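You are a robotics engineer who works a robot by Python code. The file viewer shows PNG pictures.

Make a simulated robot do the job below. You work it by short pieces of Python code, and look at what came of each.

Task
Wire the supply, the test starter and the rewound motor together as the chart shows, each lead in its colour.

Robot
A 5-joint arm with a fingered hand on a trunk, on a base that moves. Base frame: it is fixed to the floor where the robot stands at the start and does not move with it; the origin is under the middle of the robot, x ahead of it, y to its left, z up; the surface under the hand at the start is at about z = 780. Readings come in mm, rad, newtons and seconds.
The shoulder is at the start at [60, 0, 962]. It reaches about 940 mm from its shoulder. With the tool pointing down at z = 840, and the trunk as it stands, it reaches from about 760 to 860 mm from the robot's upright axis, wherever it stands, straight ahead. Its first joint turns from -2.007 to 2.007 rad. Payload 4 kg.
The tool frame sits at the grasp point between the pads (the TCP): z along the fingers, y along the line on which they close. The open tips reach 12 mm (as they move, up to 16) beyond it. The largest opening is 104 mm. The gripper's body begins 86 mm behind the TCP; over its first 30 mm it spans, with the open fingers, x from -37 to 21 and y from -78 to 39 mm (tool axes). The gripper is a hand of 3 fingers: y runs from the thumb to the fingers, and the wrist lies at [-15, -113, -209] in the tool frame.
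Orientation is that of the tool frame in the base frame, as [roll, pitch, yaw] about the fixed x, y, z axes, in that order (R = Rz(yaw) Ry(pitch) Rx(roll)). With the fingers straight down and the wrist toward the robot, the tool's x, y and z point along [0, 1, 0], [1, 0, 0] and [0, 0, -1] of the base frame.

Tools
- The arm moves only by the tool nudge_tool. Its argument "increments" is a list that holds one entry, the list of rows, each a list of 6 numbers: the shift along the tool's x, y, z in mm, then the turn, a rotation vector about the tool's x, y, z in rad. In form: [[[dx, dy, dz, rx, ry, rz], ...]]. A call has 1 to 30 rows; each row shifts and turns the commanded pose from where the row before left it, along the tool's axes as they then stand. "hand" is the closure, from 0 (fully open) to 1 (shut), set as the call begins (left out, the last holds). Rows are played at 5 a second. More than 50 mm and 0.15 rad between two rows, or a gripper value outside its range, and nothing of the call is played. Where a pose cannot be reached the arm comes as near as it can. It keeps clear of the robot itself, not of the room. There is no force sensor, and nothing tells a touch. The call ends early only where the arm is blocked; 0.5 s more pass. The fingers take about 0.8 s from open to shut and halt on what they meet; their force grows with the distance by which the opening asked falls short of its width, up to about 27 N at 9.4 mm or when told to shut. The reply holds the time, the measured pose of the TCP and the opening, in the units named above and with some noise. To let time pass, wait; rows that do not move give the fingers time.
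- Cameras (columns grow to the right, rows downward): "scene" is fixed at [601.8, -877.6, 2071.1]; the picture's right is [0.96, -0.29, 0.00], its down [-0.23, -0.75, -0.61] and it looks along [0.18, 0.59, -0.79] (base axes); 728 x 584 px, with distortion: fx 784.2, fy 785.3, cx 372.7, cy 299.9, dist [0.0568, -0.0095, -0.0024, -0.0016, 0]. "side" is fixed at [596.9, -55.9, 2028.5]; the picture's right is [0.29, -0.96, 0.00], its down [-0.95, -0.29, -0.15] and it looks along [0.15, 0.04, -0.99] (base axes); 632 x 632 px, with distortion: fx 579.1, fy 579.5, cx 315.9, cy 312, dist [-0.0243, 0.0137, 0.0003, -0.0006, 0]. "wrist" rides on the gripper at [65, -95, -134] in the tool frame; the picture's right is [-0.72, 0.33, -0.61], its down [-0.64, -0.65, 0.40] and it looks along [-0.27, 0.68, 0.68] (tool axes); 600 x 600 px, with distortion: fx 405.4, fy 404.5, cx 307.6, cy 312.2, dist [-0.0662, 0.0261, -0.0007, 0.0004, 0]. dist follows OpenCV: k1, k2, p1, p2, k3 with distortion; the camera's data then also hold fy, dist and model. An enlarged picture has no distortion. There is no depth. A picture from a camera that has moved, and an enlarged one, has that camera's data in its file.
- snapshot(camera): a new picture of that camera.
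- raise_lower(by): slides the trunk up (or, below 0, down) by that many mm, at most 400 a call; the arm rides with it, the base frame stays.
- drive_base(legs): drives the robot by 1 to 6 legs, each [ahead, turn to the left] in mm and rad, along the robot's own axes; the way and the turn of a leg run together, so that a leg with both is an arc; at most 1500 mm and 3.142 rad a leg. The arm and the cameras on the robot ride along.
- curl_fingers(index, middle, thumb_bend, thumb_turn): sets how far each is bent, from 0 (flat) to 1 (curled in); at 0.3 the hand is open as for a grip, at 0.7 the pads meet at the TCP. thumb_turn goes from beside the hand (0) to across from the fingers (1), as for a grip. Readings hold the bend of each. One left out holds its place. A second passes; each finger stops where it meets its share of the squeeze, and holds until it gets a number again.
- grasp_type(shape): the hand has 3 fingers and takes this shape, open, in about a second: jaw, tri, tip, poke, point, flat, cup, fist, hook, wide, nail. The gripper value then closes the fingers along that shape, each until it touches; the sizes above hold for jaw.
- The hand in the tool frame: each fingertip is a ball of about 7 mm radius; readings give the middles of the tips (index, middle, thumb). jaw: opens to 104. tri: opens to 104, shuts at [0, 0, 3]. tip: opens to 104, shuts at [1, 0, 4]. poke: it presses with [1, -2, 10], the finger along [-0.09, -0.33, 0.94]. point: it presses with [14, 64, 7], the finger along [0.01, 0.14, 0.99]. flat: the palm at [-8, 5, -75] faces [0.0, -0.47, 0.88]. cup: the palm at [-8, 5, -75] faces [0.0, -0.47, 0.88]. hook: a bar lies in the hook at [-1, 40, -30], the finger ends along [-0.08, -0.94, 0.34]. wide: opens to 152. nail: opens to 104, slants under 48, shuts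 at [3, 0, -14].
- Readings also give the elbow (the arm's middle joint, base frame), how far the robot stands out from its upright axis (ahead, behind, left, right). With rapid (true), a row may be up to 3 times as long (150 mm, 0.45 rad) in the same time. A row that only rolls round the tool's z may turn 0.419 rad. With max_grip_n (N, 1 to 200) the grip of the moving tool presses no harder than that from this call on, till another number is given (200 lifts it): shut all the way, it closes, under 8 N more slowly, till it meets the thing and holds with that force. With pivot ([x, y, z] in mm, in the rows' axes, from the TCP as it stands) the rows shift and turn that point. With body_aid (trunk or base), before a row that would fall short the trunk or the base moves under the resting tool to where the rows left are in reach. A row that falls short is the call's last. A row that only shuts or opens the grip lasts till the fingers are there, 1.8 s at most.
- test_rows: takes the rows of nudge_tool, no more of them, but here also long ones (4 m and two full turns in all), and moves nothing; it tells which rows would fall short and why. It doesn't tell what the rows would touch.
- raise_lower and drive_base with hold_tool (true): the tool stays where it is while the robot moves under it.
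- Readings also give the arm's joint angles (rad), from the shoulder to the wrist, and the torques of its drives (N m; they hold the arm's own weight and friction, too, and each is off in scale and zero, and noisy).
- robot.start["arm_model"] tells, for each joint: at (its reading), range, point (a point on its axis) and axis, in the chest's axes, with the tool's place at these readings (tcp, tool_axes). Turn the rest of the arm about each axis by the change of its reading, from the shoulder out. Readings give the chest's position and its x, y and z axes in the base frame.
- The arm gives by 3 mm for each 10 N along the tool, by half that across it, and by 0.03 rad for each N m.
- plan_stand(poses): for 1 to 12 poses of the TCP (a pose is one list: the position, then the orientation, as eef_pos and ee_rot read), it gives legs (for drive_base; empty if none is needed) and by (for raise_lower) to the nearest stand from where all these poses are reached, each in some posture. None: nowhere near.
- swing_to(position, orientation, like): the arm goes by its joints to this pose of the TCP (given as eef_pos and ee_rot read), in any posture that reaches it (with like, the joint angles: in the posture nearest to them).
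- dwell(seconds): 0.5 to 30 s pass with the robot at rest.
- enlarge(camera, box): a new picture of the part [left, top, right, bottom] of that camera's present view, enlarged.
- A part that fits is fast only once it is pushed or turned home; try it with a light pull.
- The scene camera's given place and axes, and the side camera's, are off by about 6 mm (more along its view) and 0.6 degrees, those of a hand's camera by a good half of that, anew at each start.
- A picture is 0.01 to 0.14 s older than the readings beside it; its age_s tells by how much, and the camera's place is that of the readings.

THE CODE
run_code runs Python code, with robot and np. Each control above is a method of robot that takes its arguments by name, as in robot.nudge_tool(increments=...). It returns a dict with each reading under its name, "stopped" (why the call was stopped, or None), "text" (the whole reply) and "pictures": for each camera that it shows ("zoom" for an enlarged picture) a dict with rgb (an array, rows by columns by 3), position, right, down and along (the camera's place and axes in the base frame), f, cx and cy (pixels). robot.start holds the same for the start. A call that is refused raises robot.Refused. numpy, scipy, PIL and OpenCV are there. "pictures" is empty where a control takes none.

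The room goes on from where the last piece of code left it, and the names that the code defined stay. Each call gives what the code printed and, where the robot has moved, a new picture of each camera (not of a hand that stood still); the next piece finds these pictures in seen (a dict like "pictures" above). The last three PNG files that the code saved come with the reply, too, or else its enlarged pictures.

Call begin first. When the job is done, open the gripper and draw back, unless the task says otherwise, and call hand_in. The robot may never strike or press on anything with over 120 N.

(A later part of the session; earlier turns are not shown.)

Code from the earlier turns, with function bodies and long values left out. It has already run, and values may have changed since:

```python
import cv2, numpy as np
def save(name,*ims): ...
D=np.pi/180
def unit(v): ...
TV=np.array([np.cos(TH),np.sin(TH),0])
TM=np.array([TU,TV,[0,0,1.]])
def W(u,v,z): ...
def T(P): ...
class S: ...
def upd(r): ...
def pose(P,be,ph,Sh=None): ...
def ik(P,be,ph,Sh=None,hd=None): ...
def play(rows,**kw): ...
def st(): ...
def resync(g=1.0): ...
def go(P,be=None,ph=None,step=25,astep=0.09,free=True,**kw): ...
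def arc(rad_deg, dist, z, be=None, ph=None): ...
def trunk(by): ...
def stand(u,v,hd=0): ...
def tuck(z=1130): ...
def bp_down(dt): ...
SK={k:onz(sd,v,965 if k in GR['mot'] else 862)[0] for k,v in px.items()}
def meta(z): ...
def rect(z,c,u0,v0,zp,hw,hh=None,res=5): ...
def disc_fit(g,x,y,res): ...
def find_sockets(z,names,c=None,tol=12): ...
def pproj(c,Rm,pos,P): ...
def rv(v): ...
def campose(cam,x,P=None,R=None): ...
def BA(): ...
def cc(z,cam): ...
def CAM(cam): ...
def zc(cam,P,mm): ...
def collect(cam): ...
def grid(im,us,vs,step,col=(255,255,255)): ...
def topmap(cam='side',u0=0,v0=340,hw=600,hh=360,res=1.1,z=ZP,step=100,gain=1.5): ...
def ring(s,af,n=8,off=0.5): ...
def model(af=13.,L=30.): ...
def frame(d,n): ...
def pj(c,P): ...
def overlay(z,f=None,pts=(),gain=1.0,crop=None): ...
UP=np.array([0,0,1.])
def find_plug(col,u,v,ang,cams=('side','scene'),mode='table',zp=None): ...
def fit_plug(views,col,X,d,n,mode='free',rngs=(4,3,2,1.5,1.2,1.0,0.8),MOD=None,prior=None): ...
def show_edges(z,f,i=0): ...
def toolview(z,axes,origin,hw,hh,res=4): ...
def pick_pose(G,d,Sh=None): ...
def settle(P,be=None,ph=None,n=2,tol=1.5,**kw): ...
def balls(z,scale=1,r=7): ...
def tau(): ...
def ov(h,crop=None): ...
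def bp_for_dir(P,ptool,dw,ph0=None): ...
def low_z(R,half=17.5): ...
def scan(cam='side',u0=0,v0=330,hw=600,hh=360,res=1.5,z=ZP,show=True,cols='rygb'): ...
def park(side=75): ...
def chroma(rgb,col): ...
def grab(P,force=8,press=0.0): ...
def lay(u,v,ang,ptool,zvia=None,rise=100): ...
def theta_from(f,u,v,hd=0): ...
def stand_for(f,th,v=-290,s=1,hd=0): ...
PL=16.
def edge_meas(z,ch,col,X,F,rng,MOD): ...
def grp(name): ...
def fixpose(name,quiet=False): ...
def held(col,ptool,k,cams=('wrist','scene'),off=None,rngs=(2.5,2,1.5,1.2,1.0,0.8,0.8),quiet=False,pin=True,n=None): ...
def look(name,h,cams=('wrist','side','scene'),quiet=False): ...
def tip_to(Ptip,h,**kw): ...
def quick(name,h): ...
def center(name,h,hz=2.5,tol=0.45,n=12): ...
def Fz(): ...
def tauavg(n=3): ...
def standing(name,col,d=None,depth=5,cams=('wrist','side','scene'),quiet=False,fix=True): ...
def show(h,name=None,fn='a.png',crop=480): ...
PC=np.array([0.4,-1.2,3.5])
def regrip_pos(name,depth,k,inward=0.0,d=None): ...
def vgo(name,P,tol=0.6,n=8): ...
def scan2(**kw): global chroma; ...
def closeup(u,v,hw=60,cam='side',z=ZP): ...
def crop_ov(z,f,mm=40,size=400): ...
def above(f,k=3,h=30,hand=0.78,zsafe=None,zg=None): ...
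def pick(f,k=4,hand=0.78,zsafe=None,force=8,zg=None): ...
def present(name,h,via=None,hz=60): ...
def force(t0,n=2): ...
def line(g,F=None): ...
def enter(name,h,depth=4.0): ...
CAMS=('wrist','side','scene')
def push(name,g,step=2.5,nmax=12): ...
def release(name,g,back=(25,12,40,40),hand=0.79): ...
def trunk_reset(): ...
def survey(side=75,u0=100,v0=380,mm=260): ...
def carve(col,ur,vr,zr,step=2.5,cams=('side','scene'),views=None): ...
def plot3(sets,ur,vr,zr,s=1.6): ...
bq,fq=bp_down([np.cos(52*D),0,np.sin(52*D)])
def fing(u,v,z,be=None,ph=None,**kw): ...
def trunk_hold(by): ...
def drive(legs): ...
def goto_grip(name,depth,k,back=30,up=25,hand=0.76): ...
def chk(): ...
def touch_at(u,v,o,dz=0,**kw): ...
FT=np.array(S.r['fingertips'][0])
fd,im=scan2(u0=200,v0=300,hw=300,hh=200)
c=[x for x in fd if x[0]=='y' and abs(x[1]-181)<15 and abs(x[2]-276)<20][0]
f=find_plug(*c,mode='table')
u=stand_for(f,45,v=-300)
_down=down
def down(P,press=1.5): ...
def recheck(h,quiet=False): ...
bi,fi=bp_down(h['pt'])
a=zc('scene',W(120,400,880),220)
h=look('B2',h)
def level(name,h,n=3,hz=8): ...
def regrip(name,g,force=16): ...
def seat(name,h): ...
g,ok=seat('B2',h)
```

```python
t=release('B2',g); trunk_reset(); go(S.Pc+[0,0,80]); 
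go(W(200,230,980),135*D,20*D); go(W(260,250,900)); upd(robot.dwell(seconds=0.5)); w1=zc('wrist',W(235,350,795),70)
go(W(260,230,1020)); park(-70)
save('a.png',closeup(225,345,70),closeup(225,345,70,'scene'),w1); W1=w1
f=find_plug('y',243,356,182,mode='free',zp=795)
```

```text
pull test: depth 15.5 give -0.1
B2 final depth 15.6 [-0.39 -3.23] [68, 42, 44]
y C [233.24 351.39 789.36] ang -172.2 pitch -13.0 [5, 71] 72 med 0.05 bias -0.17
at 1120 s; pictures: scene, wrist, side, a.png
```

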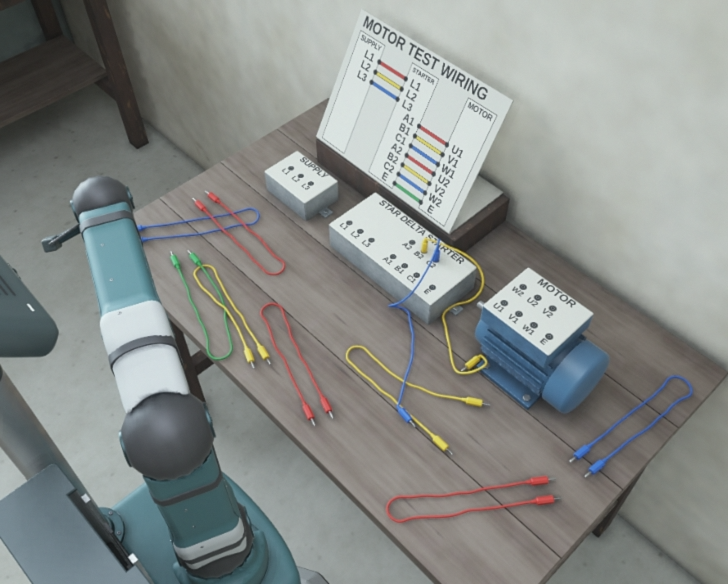

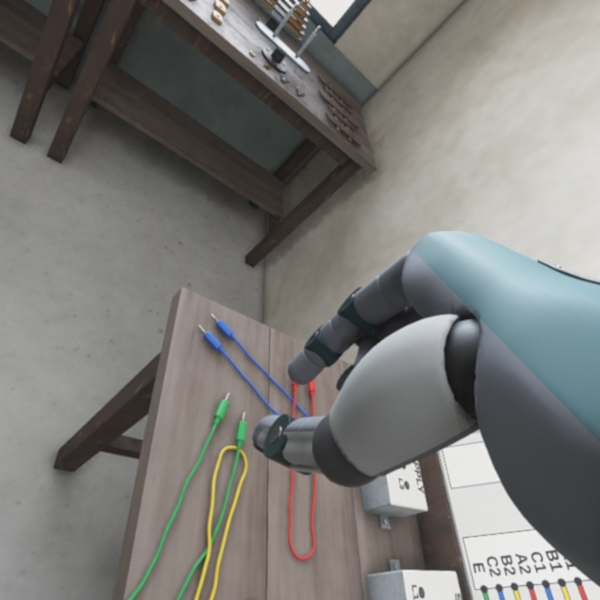

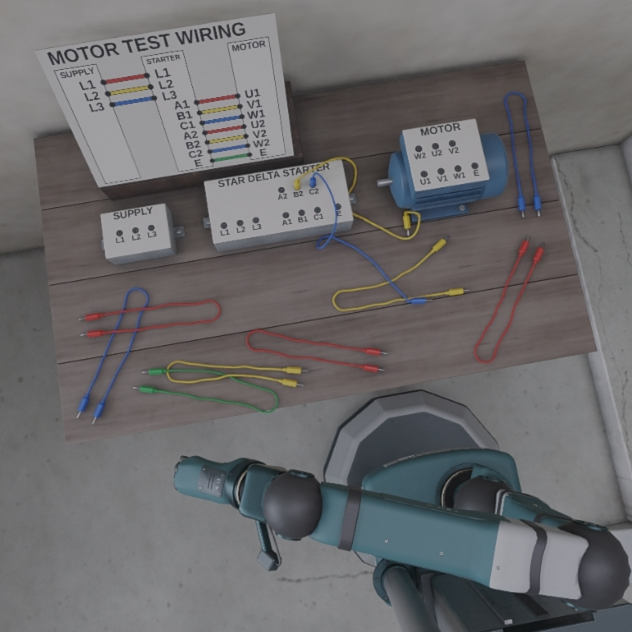

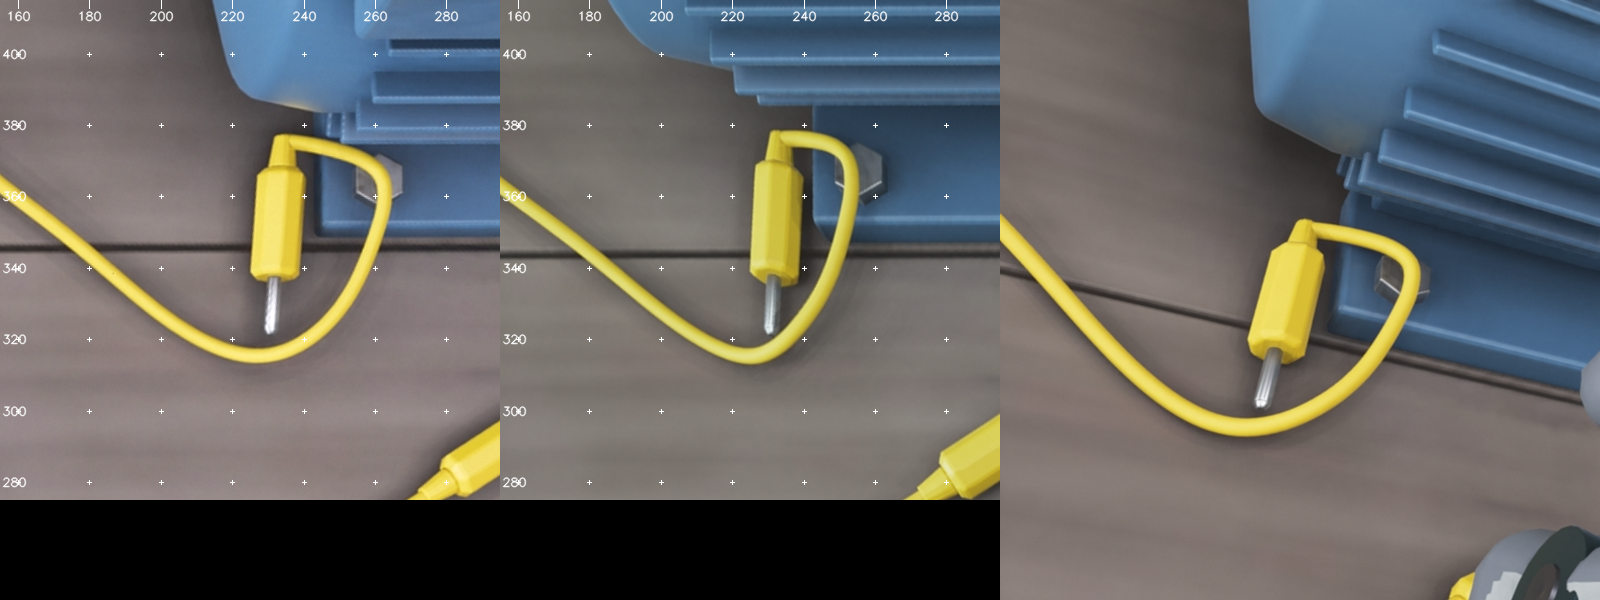

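```python
import inspect
names=['go','arc','play','settle','trunk','trunk_hold','trunk_reset','drive','stand','tuck','park','resync','ik','okq','pose','bp_down','bp_for_dir','low_z','zc','tri','pj','save','closeup','scan2','survey','carve','plot3','overlay','ov','crop_ov','show','find_plug','stand_for','theta_from','pick_pose','above','down','pick','held','recheck','chk','lay','touch_at','present','tip_to','look','level','center','enter','regrip','push','seat','release','standing','goto_grip','fixpose','vgo','force','tauavg','fing','st','upd']
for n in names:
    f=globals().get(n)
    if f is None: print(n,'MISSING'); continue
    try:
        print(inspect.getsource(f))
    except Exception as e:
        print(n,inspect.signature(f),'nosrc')
st()
```

```text
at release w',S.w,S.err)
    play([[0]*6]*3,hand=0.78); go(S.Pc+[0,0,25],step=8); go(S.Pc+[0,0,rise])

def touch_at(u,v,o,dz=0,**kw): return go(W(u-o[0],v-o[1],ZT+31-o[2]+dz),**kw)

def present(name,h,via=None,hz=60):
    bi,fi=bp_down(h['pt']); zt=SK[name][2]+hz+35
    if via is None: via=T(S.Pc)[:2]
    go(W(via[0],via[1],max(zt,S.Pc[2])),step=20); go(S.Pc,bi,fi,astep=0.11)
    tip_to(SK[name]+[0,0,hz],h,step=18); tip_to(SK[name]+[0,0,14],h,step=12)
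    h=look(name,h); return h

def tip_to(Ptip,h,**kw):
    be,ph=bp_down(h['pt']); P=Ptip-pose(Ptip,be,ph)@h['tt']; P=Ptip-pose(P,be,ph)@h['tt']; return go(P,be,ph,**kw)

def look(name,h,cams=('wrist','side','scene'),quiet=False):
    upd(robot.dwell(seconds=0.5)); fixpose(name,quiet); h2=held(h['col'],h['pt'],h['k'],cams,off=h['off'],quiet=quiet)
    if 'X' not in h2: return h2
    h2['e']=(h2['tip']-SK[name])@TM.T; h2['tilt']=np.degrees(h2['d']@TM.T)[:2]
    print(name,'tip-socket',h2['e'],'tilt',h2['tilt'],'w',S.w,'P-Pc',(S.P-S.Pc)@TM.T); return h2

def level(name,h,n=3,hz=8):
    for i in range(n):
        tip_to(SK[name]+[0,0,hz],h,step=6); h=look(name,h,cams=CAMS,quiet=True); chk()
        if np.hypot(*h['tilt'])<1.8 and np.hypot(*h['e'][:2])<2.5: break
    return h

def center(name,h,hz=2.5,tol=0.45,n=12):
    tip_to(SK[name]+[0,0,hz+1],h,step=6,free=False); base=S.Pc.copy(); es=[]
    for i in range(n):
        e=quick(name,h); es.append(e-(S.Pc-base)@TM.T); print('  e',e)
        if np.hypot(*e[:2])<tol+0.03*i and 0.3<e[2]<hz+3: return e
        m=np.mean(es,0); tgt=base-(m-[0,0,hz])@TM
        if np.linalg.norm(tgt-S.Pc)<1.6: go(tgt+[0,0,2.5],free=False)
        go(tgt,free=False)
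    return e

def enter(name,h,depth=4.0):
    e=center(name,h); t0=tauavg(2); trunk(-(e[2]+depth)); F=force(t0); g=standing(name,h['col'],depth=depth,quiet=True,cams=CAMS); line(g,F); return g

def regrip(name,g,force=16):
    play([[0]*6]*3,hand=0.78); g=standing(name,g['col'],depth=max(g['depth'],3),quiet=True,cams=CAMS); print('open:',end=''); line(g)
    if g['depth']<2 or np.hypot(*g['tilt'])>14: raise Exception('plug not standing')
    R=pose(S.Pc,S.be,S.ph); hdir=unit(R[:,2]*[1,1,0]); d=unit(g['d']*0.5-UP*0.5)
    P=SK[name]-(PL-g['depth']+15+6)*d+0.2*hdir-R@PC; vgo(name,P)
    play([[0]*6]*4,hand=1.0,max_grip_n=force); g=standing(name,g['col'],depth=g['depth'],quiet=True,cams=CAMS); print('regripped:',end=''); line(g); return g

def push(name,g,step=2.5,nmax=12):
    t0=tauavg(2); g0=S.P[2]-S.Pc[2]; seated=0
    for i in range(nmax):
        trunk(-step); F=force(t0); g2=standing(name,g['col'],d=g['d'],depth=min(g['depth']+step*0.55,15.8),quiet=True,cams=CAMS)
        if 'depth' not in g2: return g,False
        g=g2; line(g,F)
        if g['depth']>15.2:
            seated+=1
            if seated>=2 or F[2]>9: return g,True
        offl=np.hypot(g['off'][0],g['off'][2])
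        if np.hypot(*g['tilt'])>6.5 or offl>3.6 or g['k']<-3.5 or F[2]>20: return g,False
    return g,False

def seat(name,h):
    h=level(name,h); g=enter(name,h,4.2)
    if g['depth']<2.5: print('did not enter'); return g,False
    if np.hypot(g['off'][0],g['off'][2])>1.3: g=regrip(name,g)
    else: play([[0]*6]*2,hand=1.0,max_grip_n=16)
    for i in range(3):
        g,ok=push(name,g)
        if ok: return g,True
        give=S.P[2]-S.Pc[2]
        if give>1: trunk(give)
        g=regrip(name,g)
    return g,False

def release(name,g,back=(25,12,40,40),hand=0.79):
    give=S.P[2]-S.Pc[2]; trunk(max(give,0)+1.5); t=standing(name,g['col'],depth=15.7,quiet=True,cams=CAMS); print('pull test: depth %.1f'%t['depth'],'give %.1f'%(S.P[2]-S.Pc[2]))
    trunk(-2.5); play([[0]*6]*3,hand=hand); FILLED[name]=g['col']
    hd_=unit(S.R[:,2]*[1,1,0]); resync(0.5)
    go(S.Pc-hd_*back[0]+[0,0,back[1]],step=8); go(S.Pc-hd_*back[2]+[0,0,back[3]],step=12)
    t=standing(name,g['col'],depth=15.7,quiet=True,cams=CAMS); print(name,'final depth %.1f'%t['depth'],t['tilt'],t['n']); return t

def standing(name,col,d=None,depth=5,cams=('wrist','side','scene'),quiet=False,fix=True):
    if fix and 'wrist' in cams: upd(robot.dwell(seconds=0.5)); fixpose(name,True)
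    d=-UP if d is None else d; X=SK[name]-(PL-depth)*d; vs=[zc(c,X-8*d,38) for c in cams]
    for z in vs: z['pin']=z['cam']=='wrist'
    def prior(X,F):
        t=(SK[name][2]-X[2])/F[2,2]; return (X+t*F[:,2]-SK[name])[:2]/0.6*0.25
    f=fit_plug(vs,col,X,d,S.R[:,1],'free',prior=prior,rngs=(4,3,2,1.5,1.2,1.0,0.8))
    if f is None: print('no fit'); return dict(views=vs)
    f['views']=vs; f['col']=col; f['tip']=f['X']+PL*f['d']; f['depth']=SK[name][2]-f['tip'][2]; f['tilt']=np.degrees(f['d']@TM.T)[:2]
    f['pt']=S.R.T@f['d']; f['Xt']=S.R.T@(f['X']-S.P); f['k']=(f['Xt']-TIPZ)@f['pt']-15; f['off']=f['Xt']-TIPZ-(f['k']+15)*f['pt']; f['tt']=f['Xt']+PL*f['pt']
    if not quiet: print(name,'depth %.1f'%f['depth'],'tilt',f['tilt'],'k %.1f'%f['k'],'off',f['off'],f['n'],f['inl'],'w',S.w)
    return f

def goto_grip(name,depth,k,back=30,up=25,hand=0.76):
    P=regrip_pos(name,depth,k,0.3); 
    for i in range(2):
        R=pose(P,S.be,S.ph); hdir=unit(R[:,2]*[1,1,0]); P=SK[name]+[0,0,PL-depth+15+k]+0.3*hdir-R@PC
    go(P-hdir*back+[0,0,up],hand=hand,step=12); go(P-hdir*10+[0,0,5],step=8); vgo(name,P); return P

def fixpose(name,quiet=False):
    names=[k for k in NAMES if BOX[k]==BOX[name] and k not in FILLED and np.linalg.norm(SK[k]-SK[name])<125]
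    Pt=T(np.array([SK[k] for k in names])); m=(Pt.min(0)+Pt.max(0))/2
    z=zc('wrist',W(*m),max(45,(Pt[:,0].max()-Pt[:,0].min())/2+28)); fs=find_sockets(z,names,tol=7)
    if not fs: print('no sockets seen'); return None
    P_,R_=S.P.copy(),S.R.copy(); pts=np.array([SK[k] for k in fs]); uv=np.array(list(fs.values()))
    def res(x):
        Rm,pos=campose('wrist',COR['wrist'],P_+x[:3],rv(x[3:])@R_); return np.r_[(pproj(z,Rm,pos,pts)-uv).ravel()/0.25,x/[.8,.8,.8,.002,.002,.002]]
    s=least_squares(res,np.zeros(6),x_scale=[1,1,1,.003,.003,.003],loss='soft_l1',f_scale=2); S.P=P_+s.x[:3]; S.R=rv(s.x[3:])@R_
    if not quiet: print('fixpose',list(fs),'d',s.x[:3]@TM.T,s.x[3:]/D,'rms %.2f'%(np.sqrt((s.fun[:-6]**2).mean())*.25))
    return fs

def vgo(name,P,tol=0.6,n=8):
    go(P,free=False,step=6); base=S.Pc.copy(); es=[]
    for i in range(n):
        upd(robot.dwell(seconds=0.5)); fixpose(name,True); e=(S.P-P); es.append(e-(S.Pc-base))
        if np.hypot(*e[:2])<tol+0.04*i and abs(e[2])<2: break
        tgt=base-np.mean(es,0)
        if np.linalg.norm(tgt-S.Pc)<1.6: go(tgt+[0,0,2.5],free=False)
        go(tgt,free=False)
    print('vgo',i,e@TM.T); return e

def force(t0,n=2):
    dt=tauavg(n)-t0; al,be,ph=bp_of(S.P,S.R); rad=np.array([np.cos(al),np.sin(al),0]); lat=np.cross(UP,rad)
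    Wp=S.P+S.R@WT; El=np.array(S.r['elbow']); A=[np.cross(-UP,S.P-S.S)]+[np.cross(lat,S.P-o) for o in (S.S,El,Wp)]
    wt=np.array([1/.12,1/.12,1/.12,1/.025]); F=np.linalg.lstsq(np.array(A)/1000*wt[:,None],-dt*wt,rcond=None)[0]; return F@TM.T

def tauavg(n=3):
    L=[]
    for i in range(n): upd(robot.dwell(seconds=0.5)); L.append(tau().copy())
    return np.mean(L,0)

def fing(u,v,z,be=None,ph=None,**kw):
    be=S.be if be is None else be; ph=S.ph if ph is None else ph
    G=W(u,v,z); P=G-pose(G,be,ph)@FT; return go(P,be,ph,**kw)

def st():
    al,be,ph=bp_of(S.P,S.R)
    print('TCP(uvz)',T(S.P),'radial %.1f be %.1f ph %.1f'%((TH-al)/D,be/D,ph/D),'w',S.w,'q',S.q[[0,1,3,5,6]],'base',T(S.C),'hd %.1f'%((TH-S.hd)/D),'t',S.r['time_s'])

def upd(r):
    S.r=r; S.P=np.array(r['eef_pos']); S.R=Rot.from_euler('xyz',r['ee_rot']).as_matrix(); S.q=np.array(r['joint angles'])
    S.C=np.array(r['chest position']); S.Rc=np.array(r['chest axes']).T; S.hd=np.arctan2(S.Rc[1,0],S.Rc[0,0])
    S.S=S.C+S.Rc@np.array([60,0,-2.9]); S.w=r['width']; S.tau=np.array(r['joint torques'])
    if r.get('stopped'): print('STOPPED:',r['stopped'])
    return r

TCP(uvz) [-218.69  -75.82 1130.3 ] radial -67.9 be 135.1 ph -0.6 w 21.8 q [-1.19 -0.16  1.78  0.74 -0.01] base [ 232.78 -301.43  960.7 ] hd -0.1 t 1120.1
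at 1120 s; pictures: none, as the robot has not moved
```

```python
m1=zc('side',W(0,300,780),620); m2=zc('scene',W(0,300,780),620)
save('a.png',m1['rgb']); save('b.png',m2['rgb'])
c1=zc('side',W(220,320,790),170); c2=zc('scene',W(220,320,790),170)
save('c.png',c1['rgb'],c2['rgb'])
```

```text
at 1120 s; pictures: a.png, b.png, c.png
```

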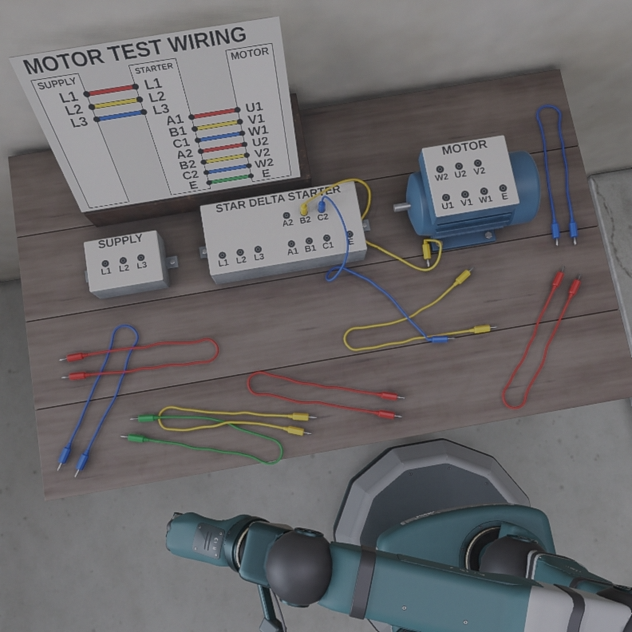

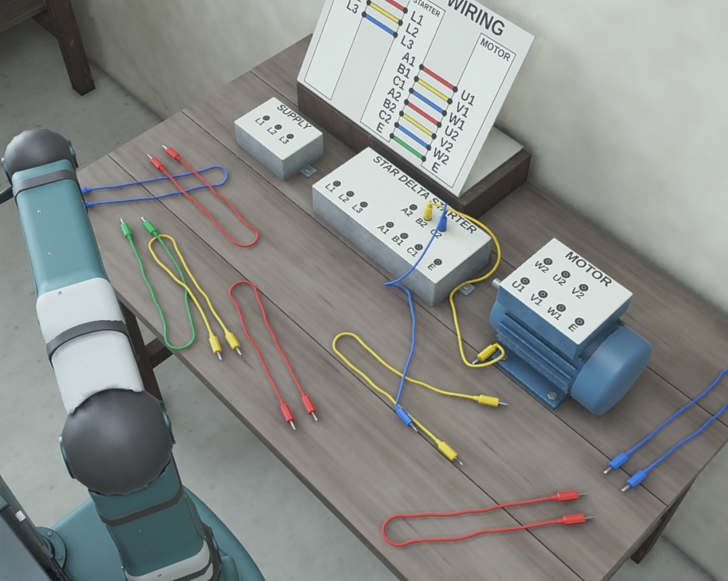

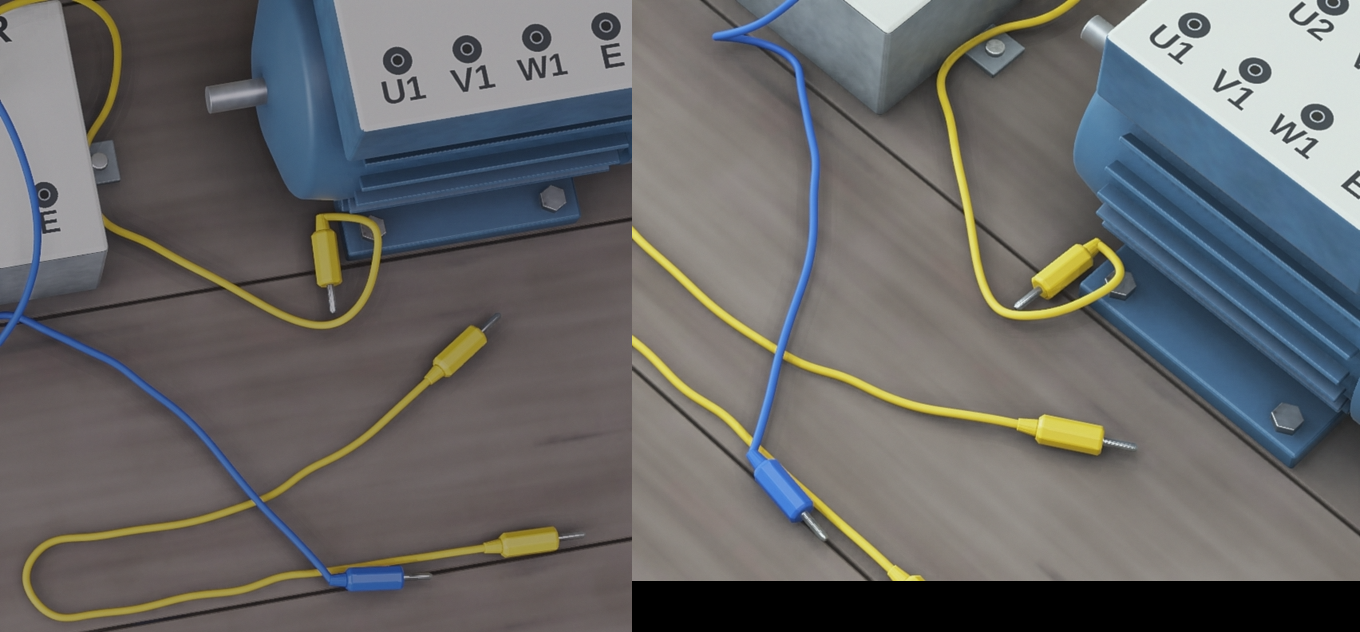

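```python
G=carve('y',(100,330),(260,400),(778,830),step=2)
save('a.png',plot3({'y':G},(100,330),(260,400),(770,850),s=3.5))
for be in (120,135,150,165,180):
    R=pose(W(244,332,790),be*D,0); print(be,'z',TM@R[:,2],'y',TM@R[:,1],'finger',TM@R@np.array([-0.09,-0.33,0.94]), ik(W(244,332,790),be*D,0))
print(bq/D,fq/D,FT)
```

```text
120 z [ 0.02  0.39 -0.92] y [0.04 0.92 0.39] finger [ 0.09  0.06 -0.99] [ 0.05  0.5   0.    2.18  0.   -0.58  0.  ]
135 z [ 0.01  0.14 -0.99] y [0.05 0.99 0.14] finger [ 0.08 -0.2  -0.98] [ 0.05  0.48  0.    2.02  0.   -0.14  0.  ]
150 z [-0.01 -0.12 -0.99] y [ 0.05  0.99 -0.12] finger [ 0.07 -0.45 -0.89] [0.05 0.53 0.   1.8  0.   0.28 0.  ]
165 z [-0.02 -0.37 -0.93] y [ 0.04  0.93 -0.37] finger [ 0.06 -0.66 -0.75] [0.05 0.66 0.   1.54 0.   0.68 0.  ]
180 z [-0.03 -0.6  -0.8 ] y [ 0.04  0.8  -0.6 ] finger [ 0.05 -0.83 -0.55] [0.05 0.84 0.   1.22 0.   1.09 0.  ]
129.00746416801343 -52.41551606661825 [0.6 9.4 6.1]
at 1120 s; pictures: a.png
```

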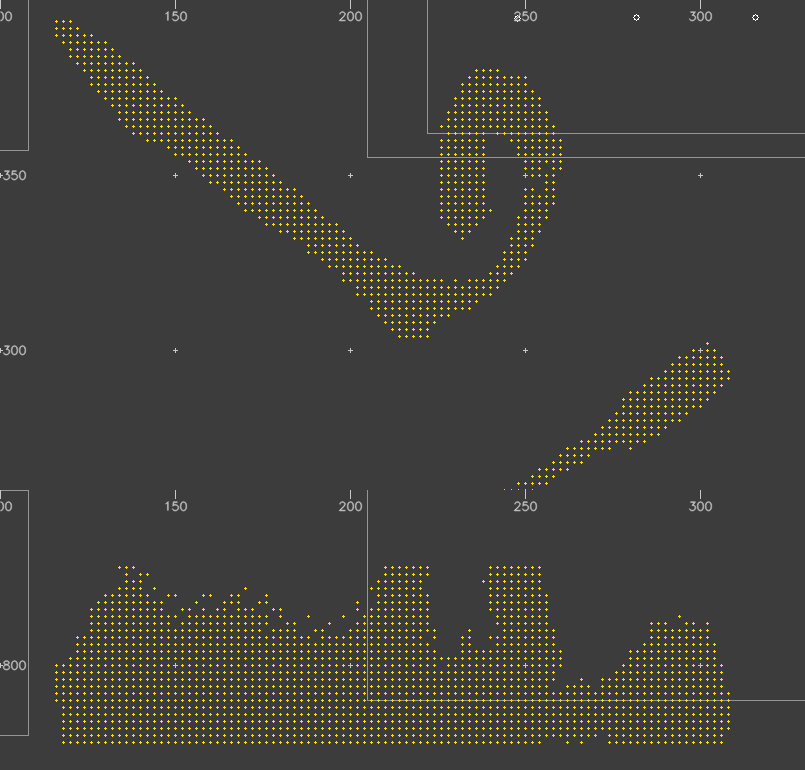

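```python
upd(robot.grasp_type(shape='poke')); FT=np.array(S.r['fingertips'][0]); print(FT,S.r['fingertips'])
arc(0,520,1080,118*D,0)
fing(212,315,900,118*D,0); fing(212,336,825); resync(0.5); fing(212,336,806,step=8); resync(0.5); fing(212,336,800,step=6)
print(T(S.P+S.R@FT))
save('a.png',zc('wrist',W(222,335,790),70),zc('scene',W(222,335,790),70))
```

```text
[1.7 7.2 5.1] [[1.7, 7.2, 5.1], [-10.0, -2.6, -41.7], [11.4, 1.3, -38.1]]
big err [ 1.72 -2.92 -2.38]
[212.11 336.05 800.9 ]
at 1131 s; pictures: scene, wrist, side, a.png
```

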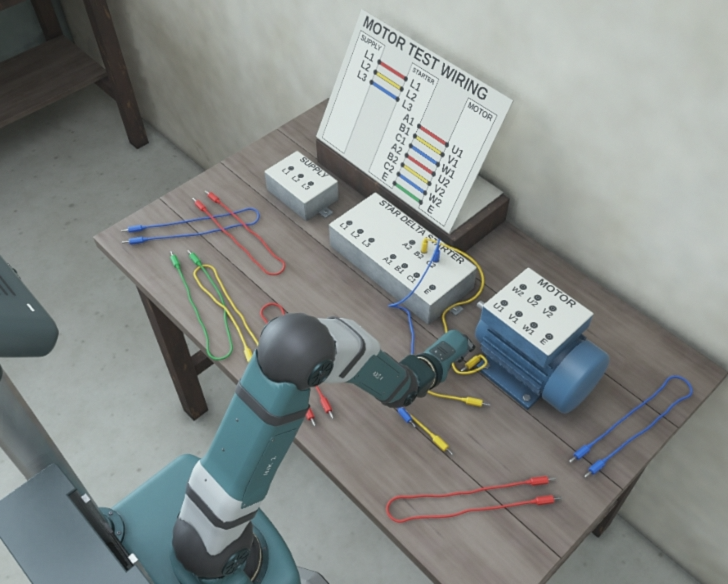

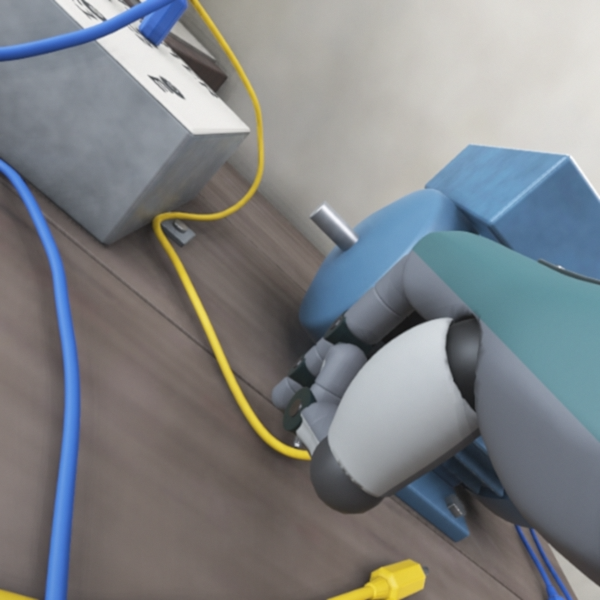

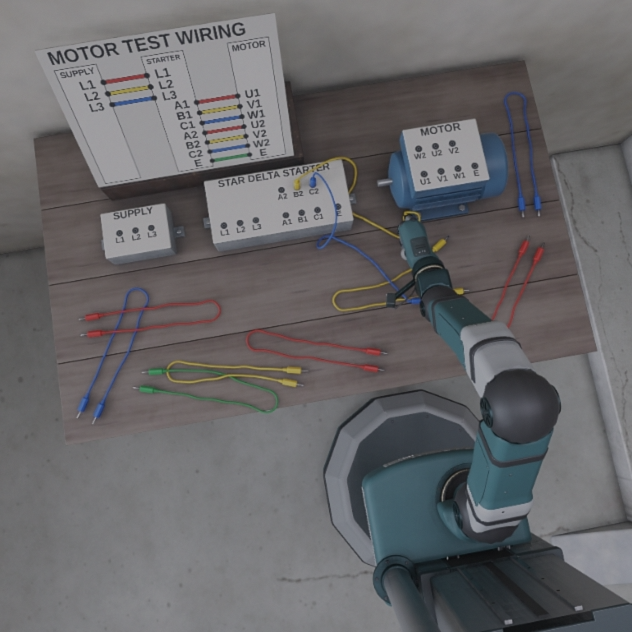

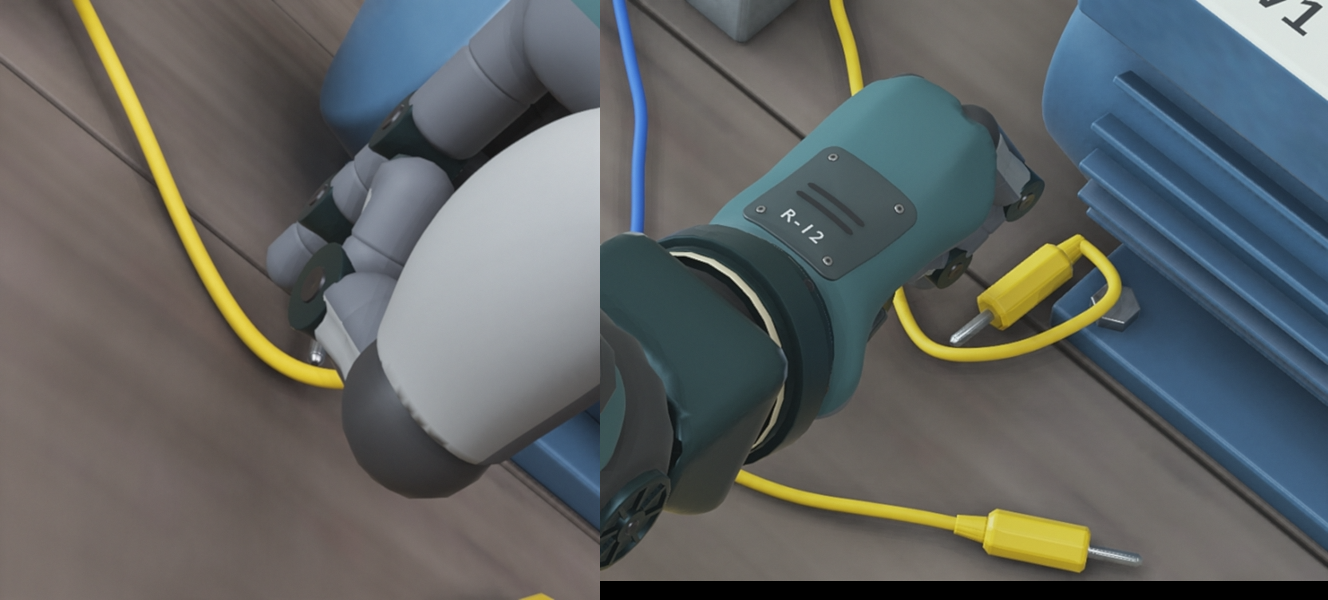

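```python
fing(213,336,793,step=4); t0=tau().copy(); fing(213,335,787.8,step=2.5,free=False); print(T(S.P+S.R@FT),tau()-t0)
fing(217,312,787.8,step=5,free=False); print(T(S.P+S.R@FT),tau()-t0)
a=zc('scene',W(232,325,790),80)
fing(232,290,787.8,step=5,free=False); print(T(S.P+S.R@FT),tau()-t0)
save('a.png',a,zc('wrist',W(232,315,790),80),zc('scene',W(232,325,790),80))
```

```text
[213.41 334.99 788.4 ] [0.14 0.95 0.27 0.08]
[218.   314.23 789.22] [-0.7   1.13  0.78  0.06]
[232.24 291.12 787.71] [-0.08  1.48  0.14 -0.18]
at 1136 s; pictures: scene, wrist, side
```

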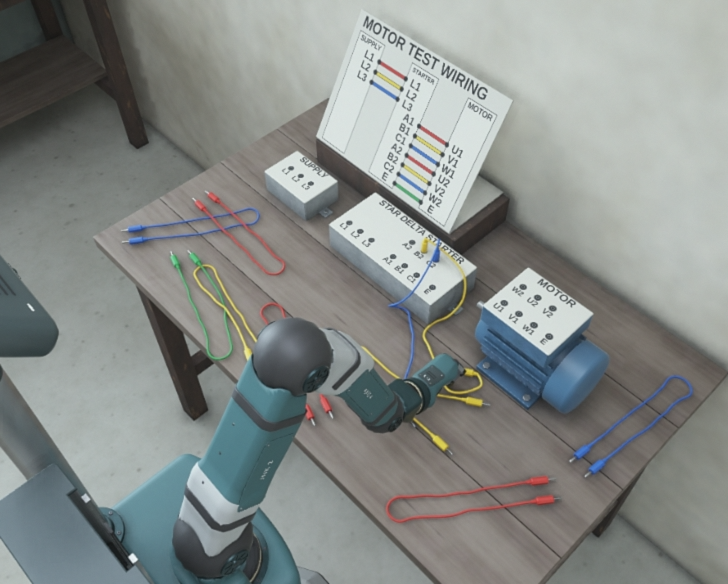

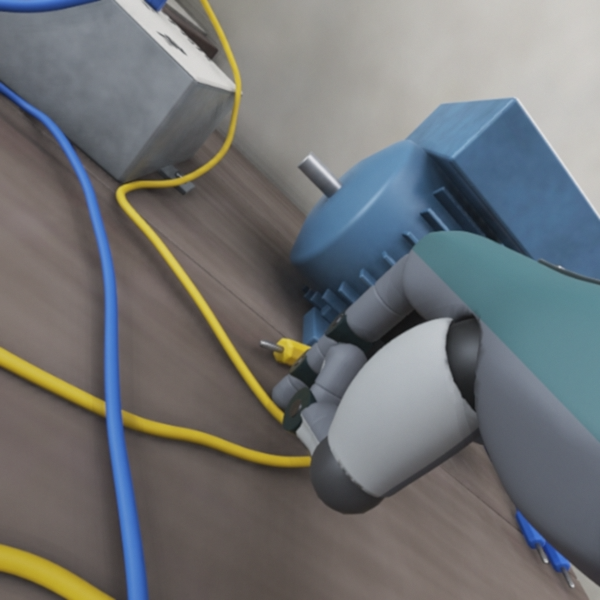

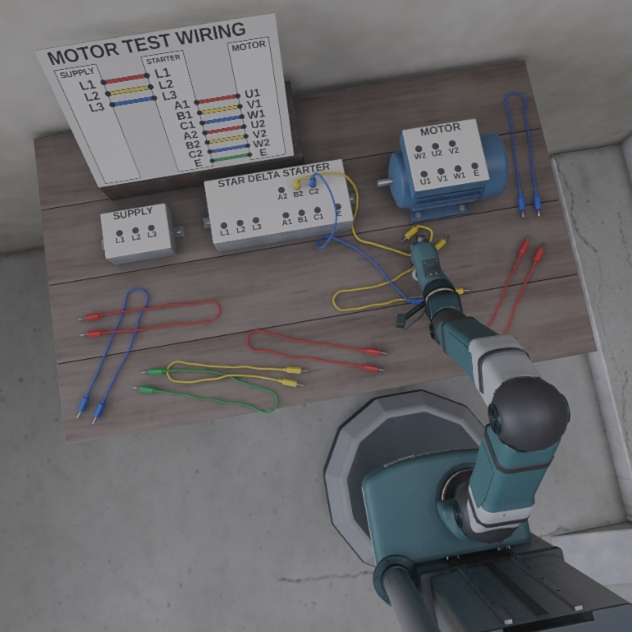

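```python
save('d.png',zc('side',W(232,305,790),100),zc('scene',W(232,305,790),100))
```

```text
at 1136 s; pictures: d.png
```

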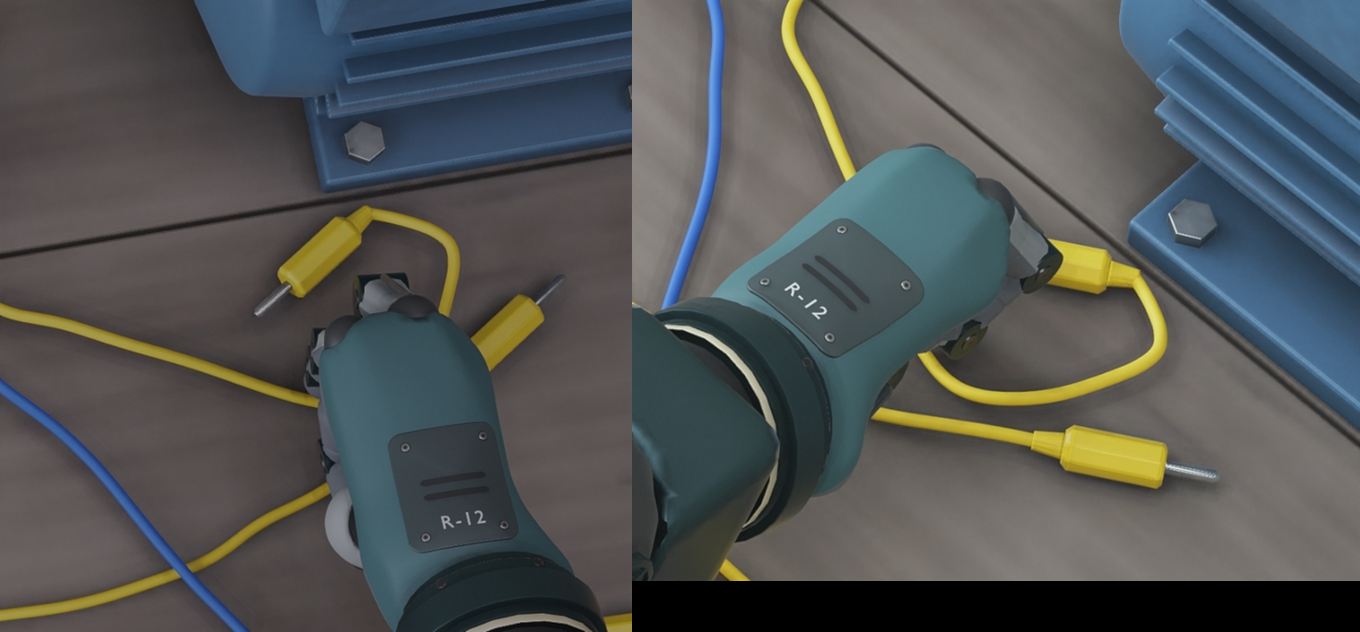

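```python
fing(250,277,787.8,step=5,free=False); print(T(S.P+S.R@FT),tau()-t0)
a=zc('scene',W(250,295,790),90)
fing(268,266,787.8,step=5,free=False); print(T(S.P+S.R@FT),tau()-t0)
save('a.png',a,zc('wrist',W(245,295,790),90)); save('b.png',zc('side',W(250,295,790),100),zc('scene',W(250,295,790),100))
```

```text
[249.27 277.41 789.26] [1.14 3.34 1.89 0.82]
[267.88 266.67 787.96] [-0.23  2.45  0.77  0.14]
at 1140 s; pictures: scene, wrist, side, a.png, b.png
```

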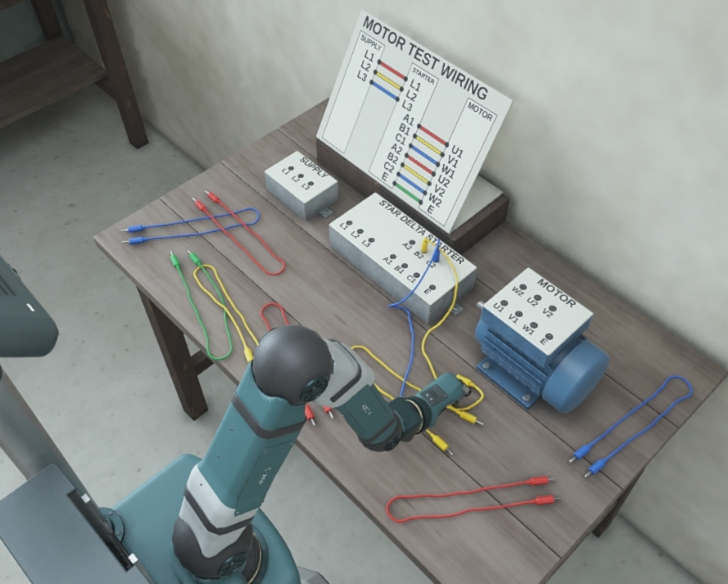

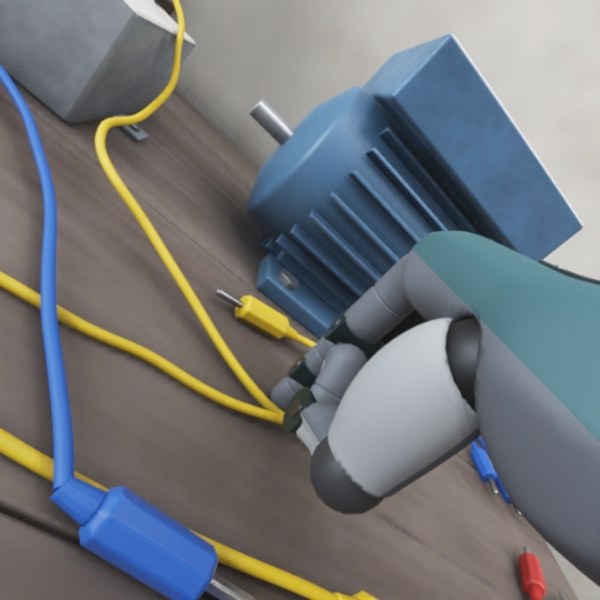

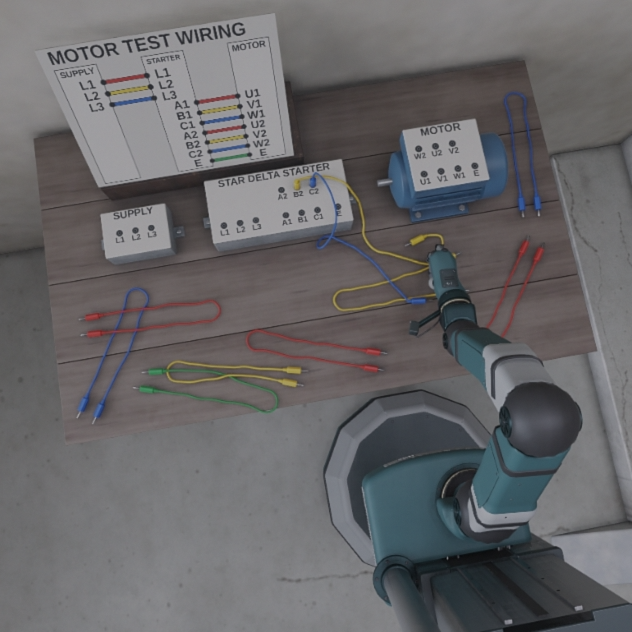

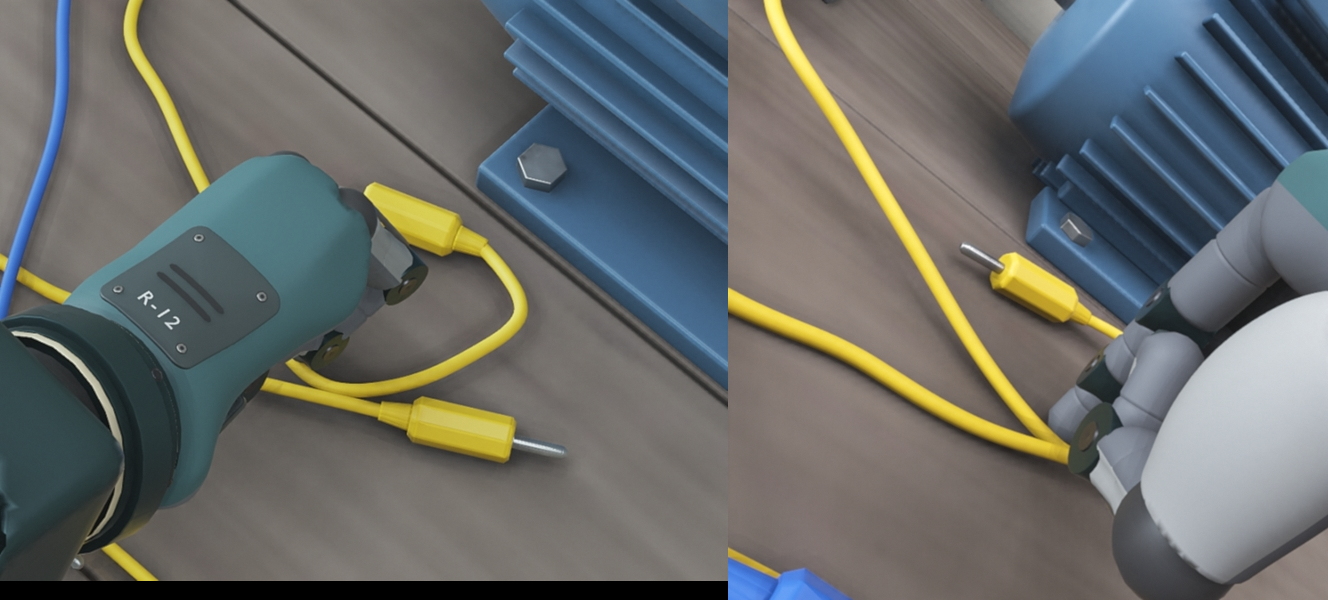

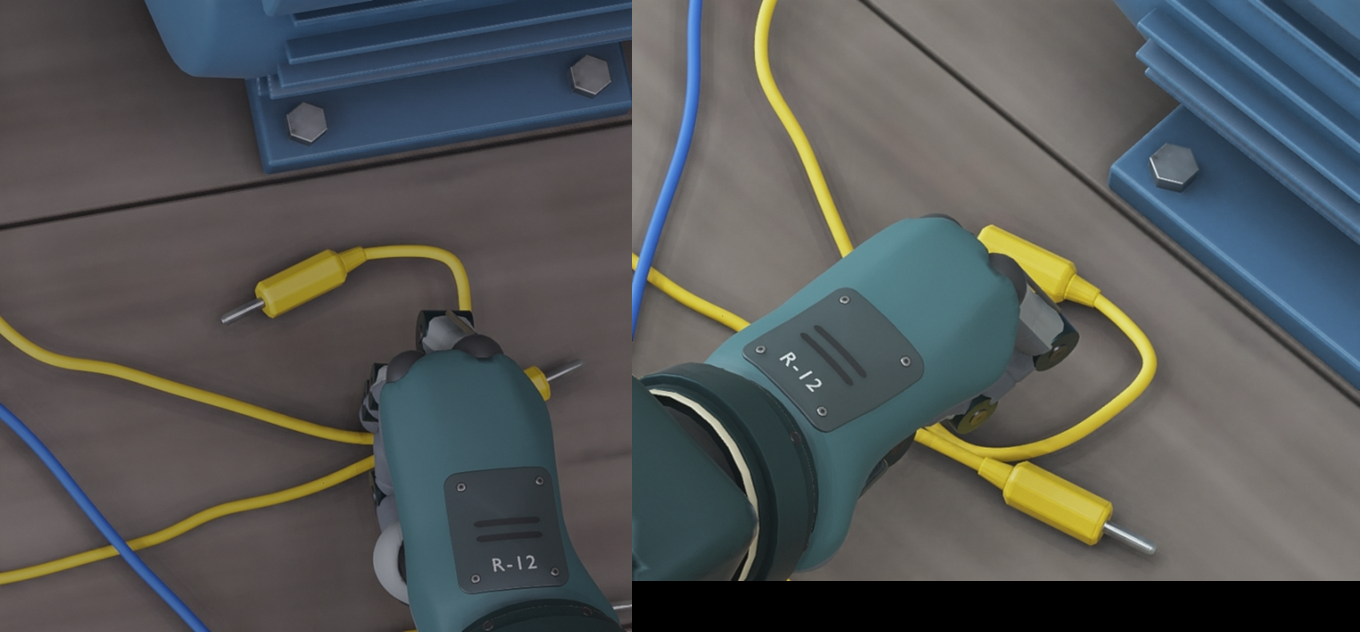

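```python
fing(266,269,795,step=4); fing(264,272,830,step=12); fing(262,262,900)
f=find_plug('y',247,312,-108,cams=('side','scene','wrist'))
save('a.png',closeup(255,290,80),*ov(f,crop=400))
```

```text
y C [246.04 315.72 786.5 ] ang -107.4 pitch 0.0 [73, 83, 1] 136 med 0.12 bias 0.18
at 1143 s; pictures: scene, wrist, side, a.png
```

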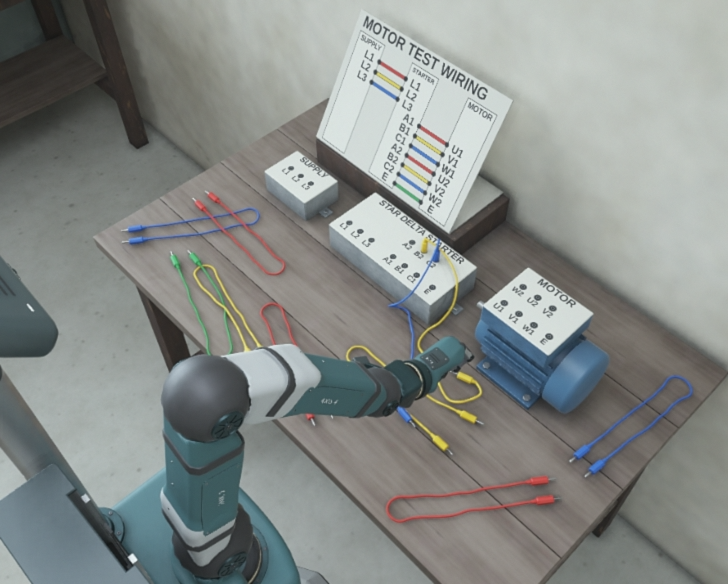

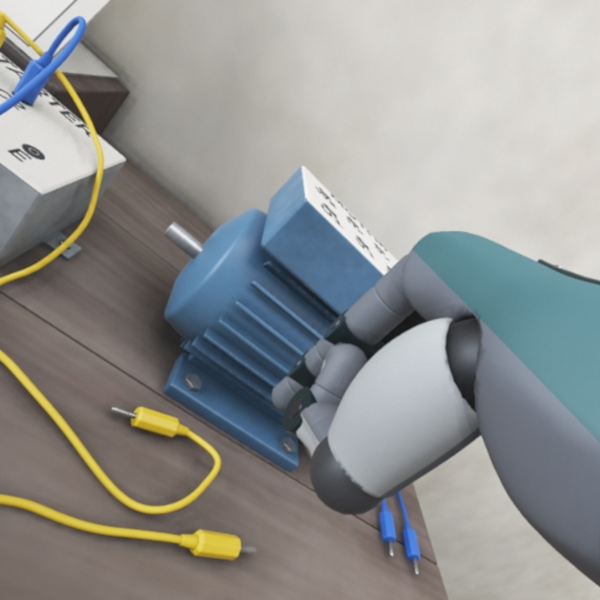

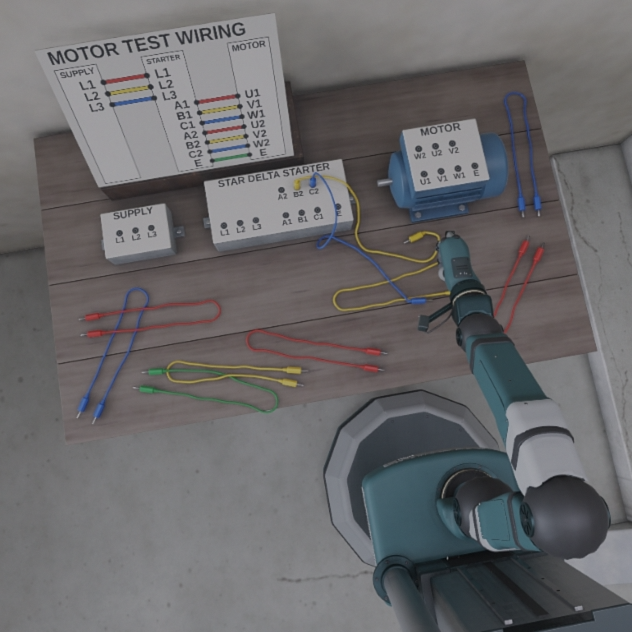

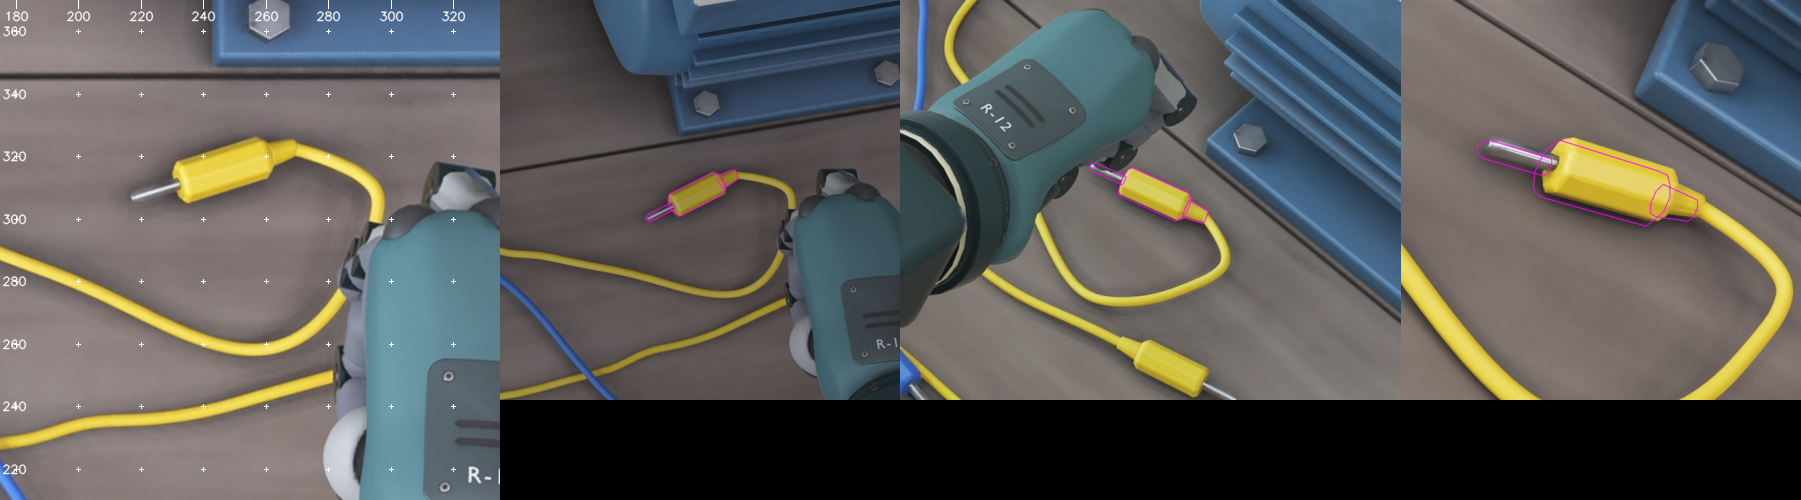

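```python
HP=np.array([[2,7,5,7],[3,16,-12,9],[4,27,-36,10],[4,30,-66,12],[-12,30,-66,12],[-10,30,-40,10],[-10,-3,-42,8],[11,1,-38,8],[10,-40,-60,14],[-5,0,-110,35],[65,-95,-134,28],[-15,-113,-209,55]],float)
for be,ph in ((118,0),(129,-52),(125,-70),(130,-90),(125,60),(130,90)):
    G=W(264,337,789); R=pose(G,be*D,ph*D); P=G-R@FT; pts=T(P+HP[:,:3]@R.T)
    cl=np.hypot(pts[:,1]-425,pts[:,2]-850)-70-HP[:,3]; cb=np.where(pts[:,2]>890,362-pts[:,1]-HP[:,3],99)
    print(be,ph,'motor clr',cl.round(0),'box',cb.min().round(0),'low',(pts[1:,2]-HP[1:,3]-780).min().round(0),'cam',pts[-2])
```

```text
118 0 motor clr [ 30.  18.   9.  16.  17.   8.  42.  36.  75.  44. 137. 175.] box 46.0 low 19.0 cam [188.78 191.13 871.84]
129 -52 motor clr [ 30.  21.  14.  16.   8.   3.  31.  40.  71.  33. 154. 157.] box 99.0 low 13.0 cam [219.76 173.22 859.85]
125 -70 motor clr [ 30.  27.  26.  32.  22.  15.  37.  49.  75.  46. 165. 165.] box 99.0 low 9.0 cam [239.4  162.05 839.86]
130 -90 motor clr [ 30.  32.  37.  46.  33.  25.  39.  53.  72.  53. 163. 160.] box 99.0 low 4.0 cam [263.11 164.09 851.47]
125 60 motor clr [ 30.  24.  21.  29.  39.  31.  53.  35.  65.  54. 112. 175.] box 99.0 low 13.0 cam [221.27 232.   933.74]
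130 90 motor clr [ 30.  31.  36.  48.  61.  50.  60.  39.  60.  68. 106. 174.] box 88.0 low 4.0 cam [255.54 245.83 948.43]
at 1143 s; pictures: none, as the robot has not moved
```

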